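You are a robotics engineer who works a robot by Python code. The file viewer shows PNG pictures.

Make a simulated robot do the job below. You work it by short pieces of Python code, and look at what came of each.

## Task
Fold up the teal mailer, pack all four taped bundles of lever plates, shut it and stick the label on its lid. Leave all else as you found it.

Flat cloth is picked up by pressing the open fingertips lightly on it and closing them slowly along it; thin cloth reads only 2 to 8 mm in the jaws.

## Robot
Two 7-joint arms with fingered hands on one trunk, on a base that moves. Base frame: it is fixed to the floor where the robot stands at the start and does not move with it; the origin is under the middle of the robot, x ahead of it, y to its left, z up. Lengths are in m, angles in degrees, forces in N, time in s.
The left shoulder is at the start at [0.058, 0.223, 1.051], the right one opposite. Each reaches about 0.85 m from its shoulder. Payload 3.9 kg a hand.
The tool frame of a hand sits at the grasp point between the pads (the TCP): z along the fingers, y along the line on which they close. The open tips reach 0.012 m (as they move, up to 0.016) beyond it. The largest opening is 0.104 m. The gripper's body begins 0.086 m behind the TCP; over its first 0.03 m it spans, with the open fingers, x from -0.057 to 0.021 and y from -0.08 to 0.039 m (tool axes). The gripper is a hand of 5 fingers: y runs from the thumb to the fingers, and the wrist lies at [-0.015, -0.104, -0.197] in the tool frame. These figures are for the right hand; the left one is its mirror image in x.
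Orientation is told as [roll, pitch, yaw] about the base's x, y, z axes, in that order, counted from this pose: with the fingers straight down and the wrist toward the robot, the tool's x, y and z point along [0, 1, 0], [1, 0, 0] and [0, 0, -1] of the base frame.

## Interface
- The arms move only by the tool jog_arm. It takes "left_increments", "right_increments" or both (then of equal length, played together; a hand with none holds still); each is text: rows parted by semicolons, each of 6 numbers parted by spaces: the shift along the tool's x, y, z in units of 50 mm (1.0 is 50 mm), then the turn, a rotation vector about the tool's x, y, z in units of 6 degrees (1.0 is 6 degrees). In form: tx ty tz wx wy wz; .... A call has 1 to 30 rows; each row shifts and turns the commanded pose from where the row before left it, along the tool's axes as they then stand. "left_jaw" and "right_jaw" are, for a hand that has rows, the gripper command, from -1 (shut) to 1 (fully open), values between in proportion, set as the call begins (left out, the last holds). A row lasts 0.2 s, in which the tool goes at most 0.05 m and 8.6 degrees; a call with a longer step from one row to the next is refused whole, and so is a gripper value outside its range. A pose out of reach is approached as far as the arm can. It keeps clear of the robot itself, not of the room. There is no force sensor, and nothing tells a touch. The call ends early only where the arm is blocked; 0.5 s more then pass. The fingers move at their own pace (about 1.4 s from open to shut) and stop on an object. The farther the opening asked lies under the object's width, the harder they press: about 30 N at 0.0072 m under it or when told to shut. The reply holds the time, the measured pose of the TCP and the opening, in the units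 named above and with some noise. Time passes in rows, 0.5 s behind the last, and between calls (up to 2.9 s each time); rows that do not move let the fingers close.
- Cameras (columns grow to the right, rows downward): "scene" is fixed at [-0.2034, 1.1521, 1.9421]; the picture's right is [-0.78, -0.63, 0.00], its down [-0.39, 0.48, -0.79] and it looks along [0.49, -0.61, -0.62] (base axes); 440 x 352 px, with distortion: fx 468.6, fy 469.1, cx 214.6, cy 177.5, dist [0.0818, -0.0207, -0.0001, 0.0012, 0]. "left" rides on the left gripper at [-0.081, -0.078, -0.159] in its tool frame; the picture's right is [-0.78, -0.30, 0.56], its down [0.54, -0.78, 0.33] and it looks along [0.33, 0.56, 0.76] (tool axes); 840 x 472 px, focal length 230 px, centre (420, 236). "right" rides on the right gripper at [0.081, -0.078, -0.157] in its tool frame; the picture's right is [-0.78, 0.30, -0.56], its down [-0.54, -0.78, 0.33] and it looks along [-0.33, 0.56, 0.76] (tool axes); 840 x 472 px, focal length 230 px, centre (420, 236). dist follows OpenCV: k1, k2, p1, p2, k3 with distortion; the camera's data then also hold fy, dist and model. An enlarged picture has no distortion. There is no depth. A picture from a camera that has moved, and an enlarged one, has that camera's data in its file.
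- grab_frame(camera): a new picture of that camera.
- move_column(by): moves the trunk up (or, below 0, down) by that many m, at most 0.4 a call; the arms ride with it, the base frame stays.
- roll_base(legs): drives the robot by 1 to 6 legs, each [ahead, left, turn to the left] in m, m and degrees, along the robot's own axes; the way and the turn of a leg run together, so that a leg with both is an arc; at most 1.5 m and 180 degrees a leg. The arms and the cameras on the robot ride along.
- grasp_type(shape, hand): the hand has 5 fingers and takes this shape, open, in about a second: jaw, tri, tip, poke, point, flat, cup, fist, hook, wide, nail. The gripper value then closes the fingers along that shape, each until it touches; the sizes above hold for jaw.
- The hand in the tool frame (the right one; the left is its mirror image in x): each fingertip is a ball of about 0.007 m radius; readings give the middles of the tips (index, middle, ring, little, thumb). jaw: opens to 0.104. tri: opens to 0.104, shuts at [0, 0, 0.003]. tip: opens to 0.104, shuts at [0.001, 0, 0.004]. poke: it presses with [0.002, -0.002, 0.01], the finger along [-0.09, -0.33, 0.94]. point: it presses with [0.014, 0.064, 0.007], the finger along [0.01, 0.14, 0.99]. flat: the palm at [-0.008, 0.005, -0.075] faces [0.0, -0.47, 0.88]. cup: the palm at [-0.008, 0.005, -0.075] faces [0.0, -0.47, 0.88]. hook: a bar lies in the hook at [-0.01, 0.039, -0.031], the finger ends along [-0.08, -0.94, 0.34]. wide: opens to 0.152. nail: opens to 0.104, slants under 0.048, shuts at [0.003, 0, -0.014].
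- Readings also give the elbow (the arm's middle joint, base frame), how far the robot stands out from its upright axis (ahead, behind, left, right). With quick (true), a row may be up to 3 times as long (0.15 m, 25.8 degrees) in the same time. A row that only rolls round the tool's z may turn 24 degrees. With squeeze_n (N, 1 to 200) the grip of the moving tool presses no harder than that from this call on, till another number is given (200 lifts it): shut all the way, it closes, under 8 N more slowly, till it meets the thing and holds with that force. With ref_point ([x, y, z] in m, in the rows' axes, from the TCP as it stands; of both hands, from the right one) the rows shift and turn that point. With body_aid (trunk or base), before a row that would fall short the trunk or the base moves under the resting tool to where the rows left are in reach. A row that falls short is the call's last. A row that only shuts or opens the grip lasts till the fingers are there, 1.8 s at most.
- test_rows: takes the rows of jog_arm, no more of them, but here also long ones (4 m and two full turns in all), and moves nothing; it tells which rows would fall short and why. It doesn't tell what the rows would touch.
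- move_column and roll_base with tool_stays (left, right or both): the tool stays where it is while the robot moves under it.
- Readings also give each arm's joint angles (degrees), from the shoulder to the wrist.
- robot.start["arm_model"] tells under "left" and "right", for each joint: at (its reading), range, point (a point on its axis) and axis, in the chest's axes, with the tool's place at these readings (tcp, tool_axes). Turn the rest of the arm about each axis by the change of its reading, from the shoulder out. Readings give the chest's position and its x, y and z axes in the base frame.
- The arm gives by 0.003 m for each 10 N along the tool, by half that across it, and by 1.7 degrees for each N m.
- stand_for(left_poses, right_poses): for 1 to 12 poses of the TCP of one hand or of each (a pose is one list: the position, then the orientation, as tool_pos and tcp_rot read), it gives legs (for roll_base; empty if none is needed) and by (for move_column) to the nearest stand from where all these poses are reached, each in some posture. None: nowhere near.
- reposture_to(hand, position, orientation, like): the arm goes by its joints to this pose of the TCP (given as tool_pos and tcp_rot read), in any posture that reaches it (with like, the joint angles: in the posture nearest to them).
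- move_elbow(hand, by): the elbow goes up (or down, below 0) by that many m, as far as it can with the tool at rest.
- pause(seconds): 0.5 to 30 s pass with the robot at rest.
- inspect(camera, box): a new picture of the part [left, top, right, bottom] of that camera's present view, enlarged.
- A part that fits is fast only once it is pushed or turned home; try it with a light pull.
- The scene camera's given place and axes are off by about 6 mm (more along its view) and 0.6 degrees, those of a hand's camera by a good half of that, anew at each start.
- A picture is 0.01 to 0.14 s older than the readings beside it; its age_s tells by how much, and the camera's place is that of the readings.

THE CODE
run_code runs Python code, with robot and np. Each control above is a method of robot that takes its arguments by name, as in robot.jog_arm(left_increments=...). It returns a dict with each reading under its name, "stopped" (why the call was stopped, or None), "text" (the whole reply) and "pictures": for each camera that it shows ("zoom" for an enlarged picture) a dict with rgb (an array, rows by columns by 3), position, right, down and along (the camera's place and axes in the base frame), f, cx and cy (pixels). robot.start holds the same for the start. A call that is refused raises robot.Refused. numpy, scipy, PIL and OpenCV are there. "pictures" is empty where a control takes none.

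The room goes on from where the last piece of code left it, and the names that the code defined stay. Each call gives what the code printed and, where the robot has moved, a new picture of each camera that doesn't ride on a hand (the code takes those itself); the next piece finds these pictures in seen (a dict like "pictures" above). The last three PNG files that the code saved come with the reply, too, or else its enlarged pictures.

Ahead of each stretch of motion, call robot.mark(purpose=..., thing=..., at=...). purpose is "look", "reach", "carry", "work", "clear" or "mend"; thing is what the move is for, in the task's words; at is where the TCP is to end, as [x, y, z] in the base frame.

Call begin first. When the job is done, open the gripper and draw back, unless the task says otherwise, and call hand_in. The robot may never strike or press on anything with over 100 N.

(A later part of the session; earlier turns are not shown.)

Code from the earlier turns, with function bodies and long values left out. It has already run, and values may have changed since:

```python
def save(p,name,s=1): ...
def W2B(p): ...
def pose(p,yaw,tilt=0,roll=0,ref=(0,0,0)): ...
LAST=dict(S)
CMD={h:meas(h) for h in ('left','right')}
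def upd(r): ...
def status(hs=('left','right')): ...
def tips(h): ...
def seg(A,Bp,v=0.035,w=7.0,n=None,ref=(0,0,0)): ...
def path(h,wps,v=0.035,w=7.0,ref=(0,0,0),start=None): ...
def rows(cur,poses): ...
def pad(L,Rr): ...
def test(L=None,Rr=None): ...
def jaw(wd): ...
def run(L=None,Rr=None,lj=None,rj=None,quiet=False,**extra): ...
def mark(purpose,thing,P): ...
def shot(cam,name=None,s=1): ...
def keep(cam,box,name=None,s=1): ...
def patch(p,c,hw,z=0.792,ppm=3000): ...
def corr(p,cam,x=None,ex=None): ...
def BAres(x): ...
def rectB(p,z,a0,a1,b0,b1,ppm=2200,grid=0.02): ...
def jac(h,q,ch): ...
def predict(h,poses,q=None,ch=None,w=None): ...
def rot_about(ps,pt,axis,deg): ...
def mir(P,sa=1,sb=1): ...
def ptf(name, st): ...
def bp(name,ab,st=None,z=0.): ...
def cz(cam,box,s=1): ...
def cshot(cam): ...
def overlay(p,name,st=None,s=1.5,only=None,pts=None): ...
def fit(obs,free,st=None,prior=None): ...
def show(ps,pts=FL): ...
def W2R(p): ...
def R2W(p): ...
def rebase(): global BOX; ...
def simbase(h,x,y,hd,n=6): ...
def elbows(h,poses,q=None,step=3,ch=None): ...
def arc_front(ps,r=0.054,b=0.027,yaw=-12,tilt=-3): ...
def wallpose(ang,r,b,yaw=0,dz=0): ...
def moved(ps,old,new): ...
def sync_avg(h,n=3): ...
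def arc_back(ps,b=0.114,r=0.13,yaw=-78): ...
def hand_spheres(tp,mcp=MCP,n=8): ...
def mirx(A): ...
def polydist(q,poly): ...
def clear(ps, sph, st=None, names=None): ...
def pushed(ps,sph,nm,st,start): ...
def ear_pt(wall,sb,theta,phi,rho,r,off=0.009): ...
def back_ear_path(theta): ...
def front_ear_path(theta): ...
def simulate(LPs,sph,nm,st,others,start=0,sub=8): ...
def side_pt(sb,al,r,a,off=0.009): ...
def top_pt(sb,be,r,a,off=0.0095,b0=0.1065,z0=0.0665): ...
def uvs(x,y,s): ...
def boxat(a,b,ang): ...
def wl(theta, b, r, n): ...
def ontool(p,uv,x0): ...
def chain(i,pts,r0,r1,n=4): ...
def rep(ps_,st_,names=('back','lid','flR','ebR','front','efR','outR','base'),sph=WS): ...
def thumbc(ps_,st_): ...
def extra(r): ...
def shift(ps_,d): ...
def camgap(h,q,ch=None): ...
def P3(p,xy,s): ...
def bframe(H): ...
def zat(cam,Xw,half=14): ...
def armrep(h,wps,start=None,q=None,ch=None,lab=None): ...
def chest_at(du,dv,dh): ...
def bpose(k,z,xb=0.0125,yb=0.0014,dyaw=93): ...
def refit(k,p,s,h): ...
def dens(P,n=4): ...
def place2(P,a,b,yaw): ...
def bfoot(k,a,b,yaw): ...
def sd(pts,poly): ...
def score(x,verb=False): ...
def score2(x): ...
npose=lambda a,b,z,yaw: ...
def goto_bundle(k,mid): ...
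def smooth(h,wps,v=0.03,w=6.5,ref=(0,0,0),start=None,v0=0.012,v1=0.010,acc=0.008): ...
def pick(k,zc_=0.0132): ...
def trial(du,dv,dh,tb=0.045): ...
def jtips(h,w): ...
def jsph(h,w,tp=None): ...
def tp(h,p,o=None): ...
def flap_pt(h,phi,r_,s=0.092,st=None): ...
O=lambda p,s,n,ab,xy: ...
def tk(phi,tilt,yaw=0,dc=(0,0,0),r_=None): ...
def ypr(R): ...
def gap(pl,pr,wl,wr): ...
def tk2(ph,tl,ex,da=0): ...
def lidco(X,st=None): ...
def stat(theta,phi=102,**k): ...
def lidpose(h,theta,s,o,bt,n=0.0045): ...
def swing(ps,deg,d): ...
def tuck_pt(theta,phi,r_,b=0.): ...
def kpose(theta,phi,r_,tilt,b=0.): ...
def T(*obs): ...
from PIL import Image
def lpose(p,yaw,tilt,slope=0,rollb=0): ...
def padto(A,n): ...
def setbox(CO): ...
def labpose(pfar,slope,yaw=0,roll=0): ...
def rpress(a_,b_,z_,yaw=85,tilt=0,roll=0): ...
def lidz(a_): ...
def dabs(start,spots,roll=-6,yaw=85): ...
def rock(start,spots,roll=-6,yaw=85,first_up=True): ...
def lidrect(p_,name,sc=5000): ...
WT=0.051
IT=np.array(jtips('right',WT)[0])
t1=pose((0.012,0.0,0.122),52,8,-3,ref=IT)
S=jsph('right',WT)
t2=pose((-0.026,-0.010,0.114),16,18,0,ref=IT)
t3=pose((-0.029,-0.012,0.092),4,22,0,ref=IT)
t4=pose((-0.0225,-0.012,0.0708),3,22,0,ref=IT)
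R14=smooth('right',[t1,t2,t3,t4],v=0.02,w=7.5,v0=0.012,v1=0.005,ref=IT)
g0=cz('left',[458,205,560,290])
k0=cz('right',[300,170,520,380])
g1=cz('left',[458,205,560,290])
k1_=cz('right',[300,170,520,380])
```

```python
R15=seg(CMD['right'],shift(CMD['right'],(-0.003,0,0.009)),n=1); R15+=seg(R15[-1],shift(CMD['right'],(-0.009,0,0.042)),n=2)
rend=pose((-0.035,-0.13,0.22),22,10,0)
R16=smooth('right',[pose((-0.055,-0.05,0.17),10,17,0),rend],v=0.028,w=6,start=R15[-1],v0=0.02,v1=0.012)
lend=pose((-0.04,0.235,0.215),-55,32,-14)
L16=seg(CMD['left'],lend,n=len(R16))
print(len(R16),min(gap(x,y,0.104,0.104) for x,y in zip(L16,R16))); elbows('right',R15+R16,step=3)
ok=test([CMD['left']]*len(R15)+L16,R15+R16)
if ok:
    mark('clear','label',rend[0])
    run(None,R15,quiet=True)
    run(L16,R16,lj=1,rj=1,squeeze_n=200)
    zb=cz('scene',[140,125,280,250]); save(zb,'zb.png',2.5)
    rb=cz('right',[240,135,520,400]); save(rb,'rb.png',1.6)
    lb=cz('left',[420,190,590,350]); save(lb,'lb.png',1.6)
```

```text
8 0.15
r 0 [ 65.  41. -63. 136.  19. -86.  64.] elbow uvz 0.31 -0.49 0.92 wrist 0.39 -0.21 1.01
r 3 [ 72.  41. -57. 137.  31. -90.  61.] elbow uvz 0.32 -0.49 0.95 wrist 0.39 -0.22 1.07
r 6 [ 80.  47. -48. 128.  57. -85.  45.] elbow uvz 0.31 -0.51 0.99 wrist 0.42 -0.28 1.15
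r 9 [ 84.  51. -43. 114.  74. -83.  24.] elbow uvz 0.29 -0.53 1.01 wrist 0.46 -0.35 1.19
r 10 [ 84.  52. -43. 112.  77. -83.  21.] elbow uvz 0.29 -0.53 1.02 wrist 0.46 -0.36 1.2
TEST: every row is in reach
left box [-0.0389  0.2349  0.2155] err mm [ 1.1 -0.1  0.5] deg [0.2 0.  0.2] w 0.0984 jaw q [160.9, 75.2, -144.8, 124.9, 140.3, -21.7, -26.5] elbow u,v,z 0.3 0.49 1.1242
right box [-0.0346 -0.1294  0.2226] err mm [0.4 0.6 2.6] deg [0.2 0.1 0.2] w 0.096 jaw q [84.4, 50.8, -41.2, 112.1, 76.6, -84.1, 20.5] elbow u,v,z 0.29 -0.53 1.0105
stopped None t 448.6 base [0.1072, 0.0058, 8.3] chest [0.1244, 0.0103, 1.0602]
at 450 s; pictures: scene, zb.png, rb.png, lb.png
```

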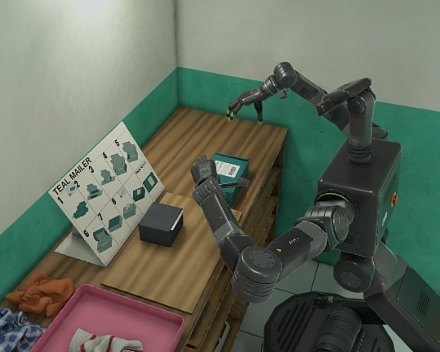

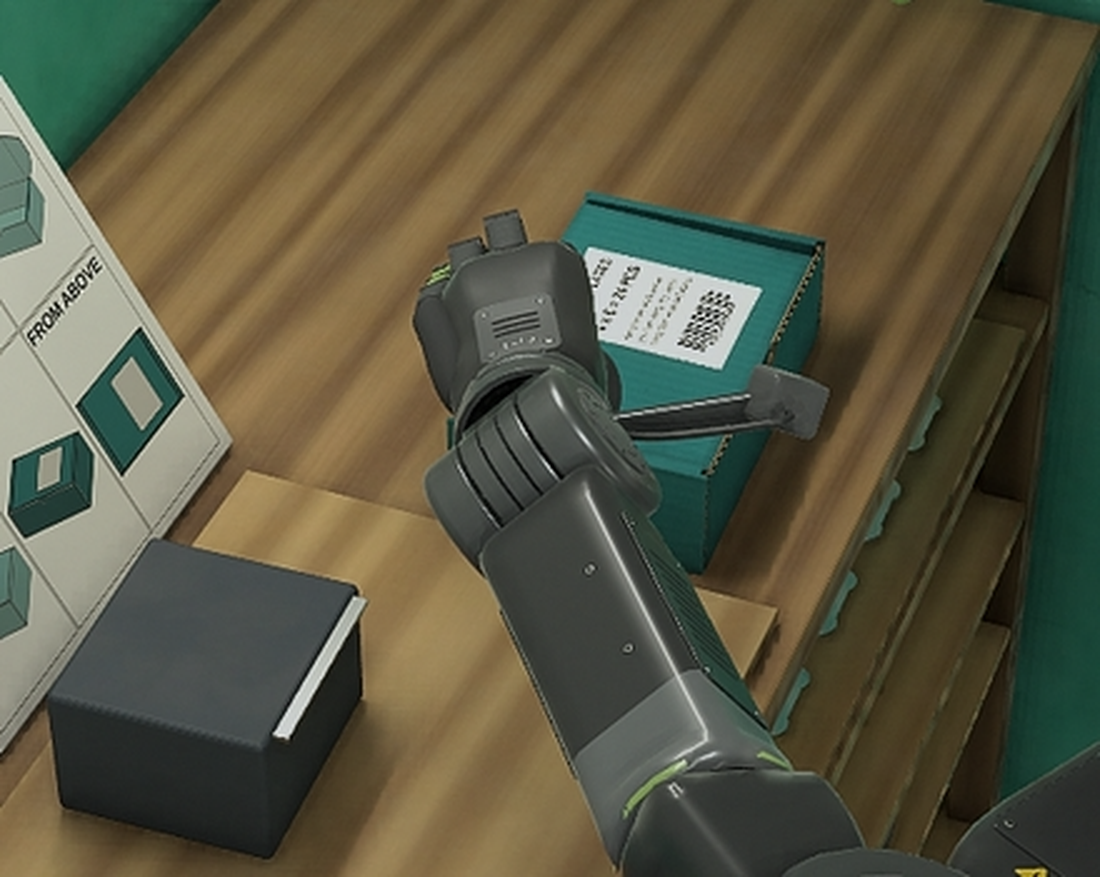

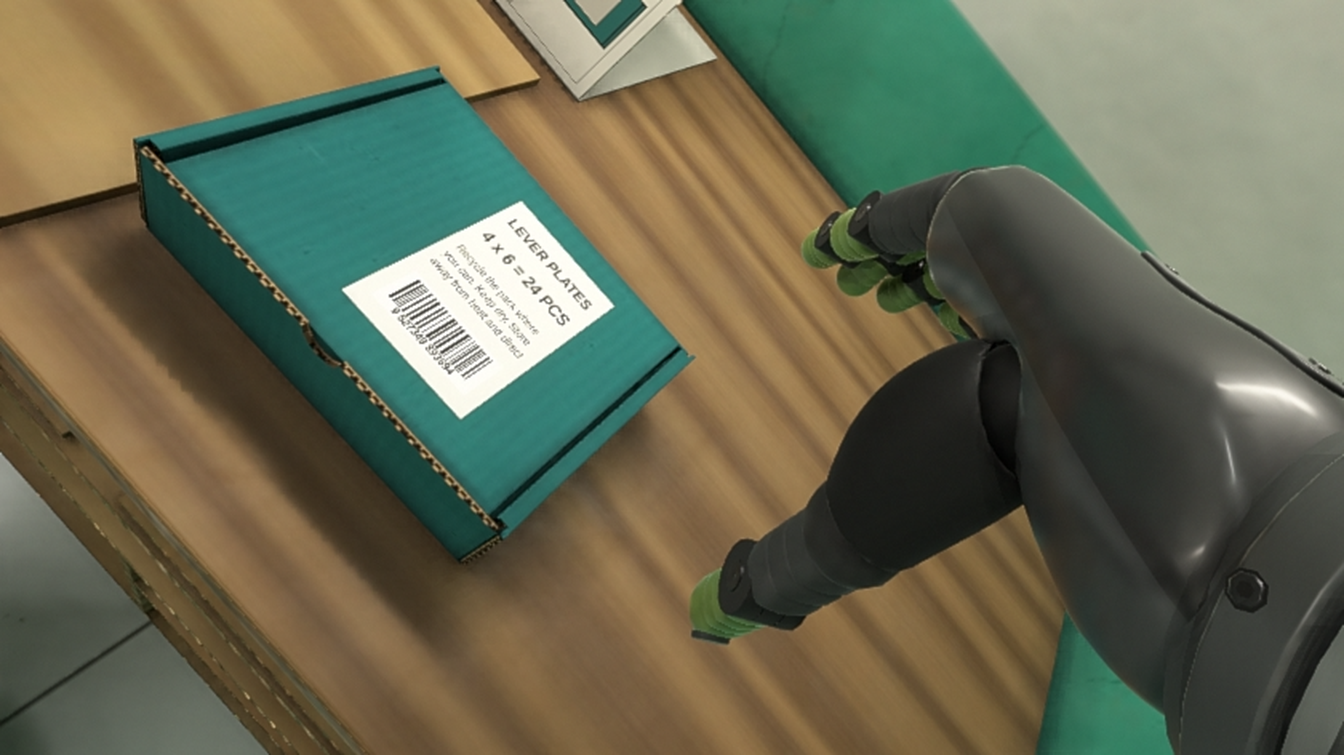

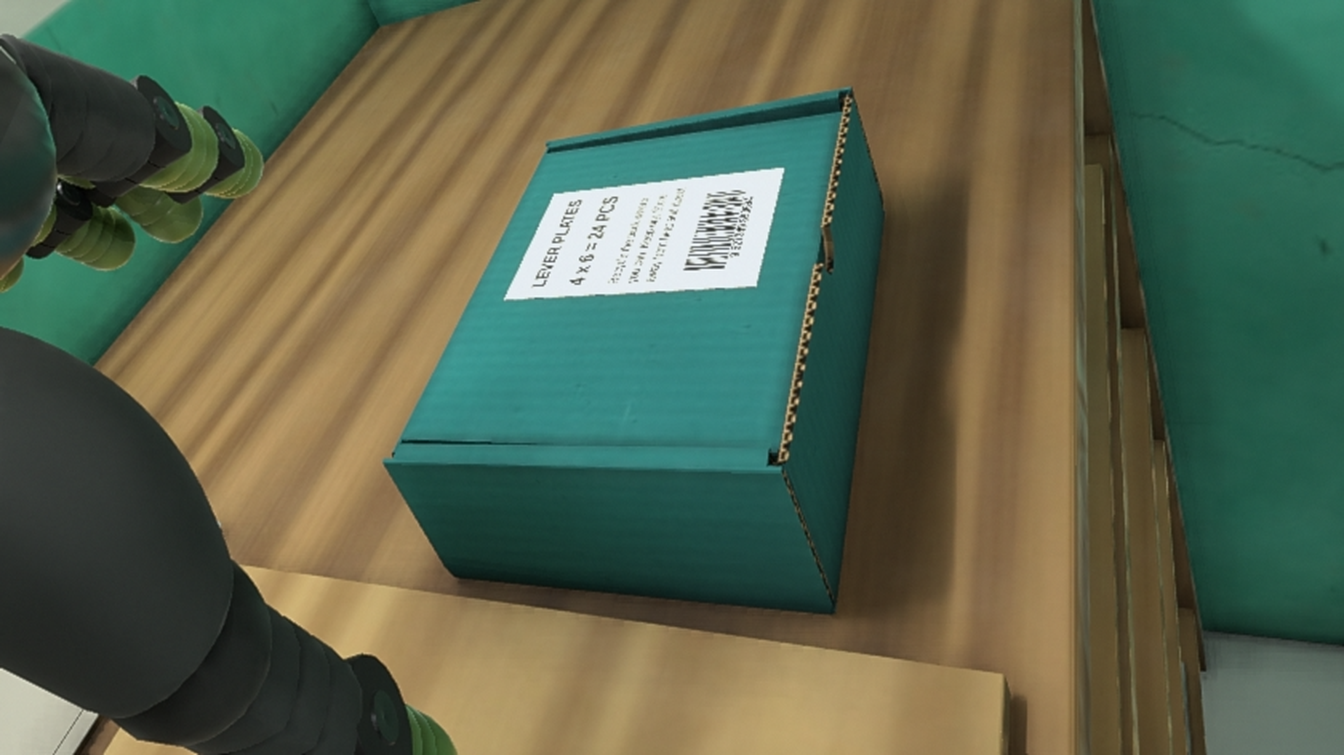

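```python
s0=robot.start['pictures']['scene']['rgb']; s1=cshot('scene')['rgb']
im=np.concatenate([s0[100:352,0:300],s1[100:352,0:300]],1)
Image.fromarray(im).resize((1500,630),Image.LANCZOS).save('cmp.png')
fin_=cz('right',[220,130,480,385]); lidrect(fin_,'fin.png')
```

```text
at 453 s; pictures: cmp.png, fin.png
```

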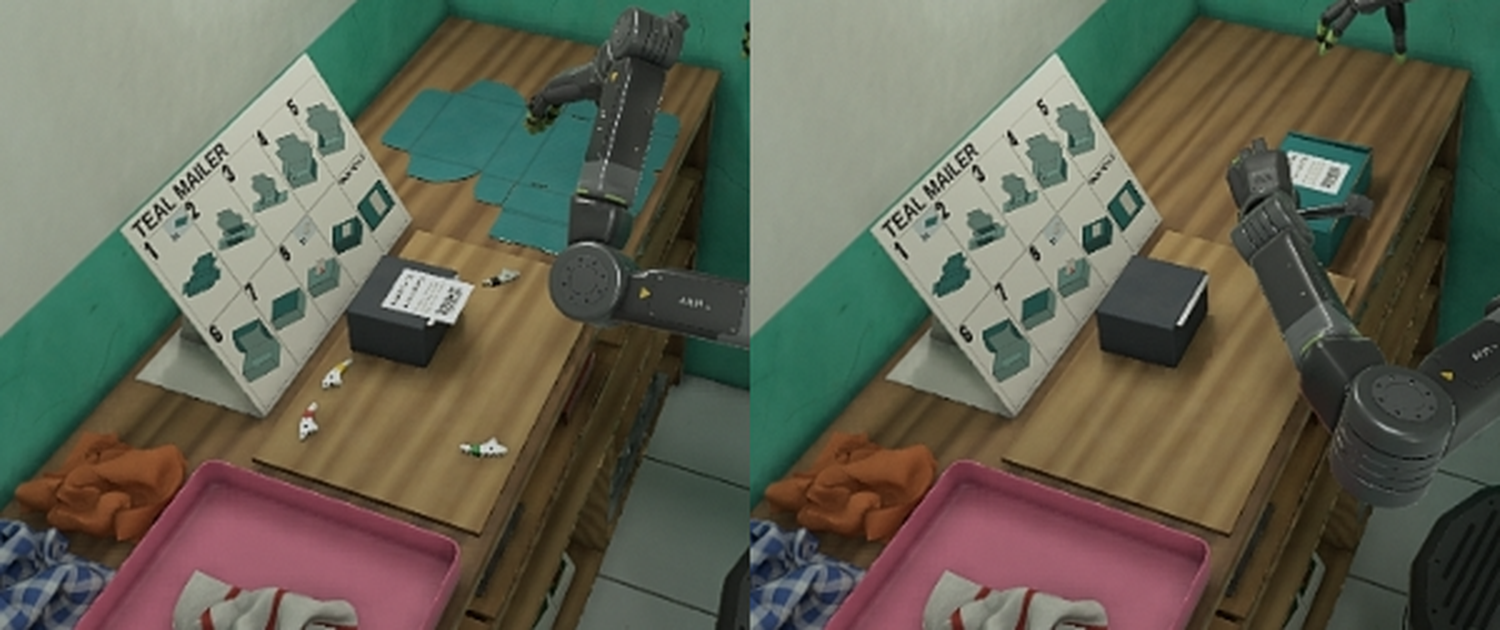

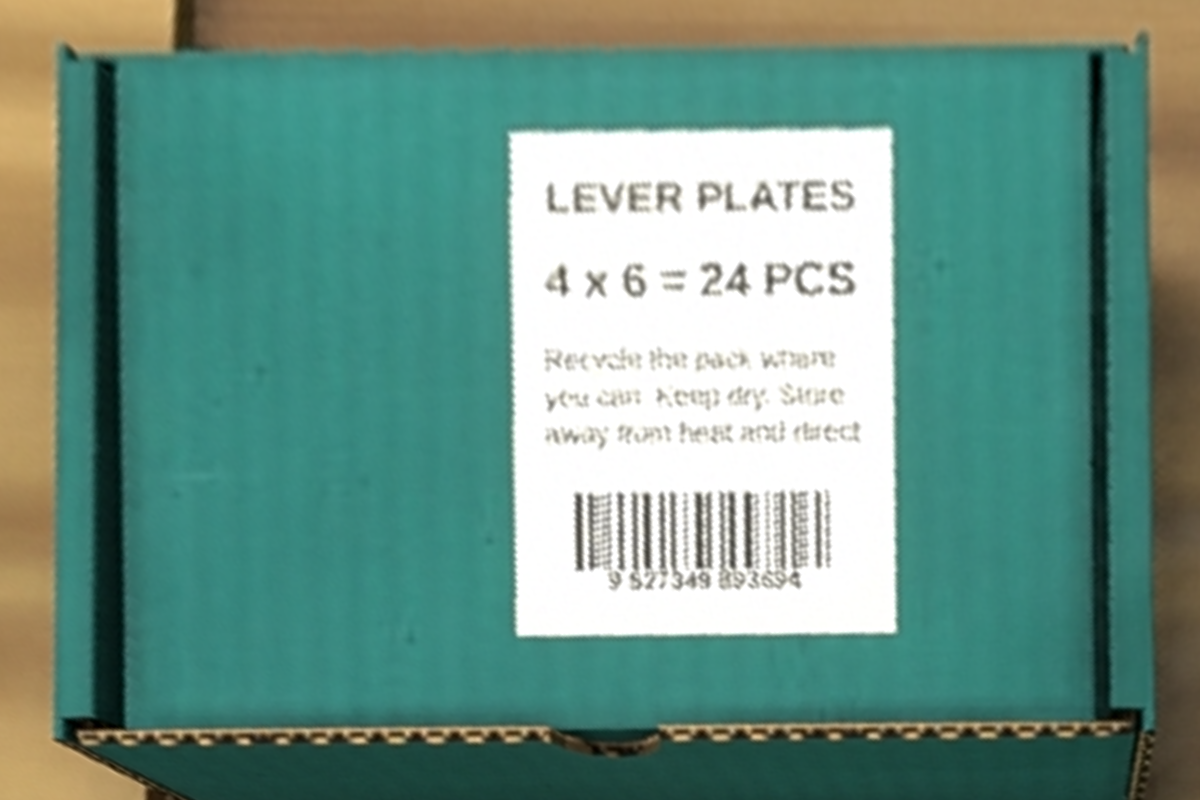

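Request:
hand_in()

```text
Handed in.
```

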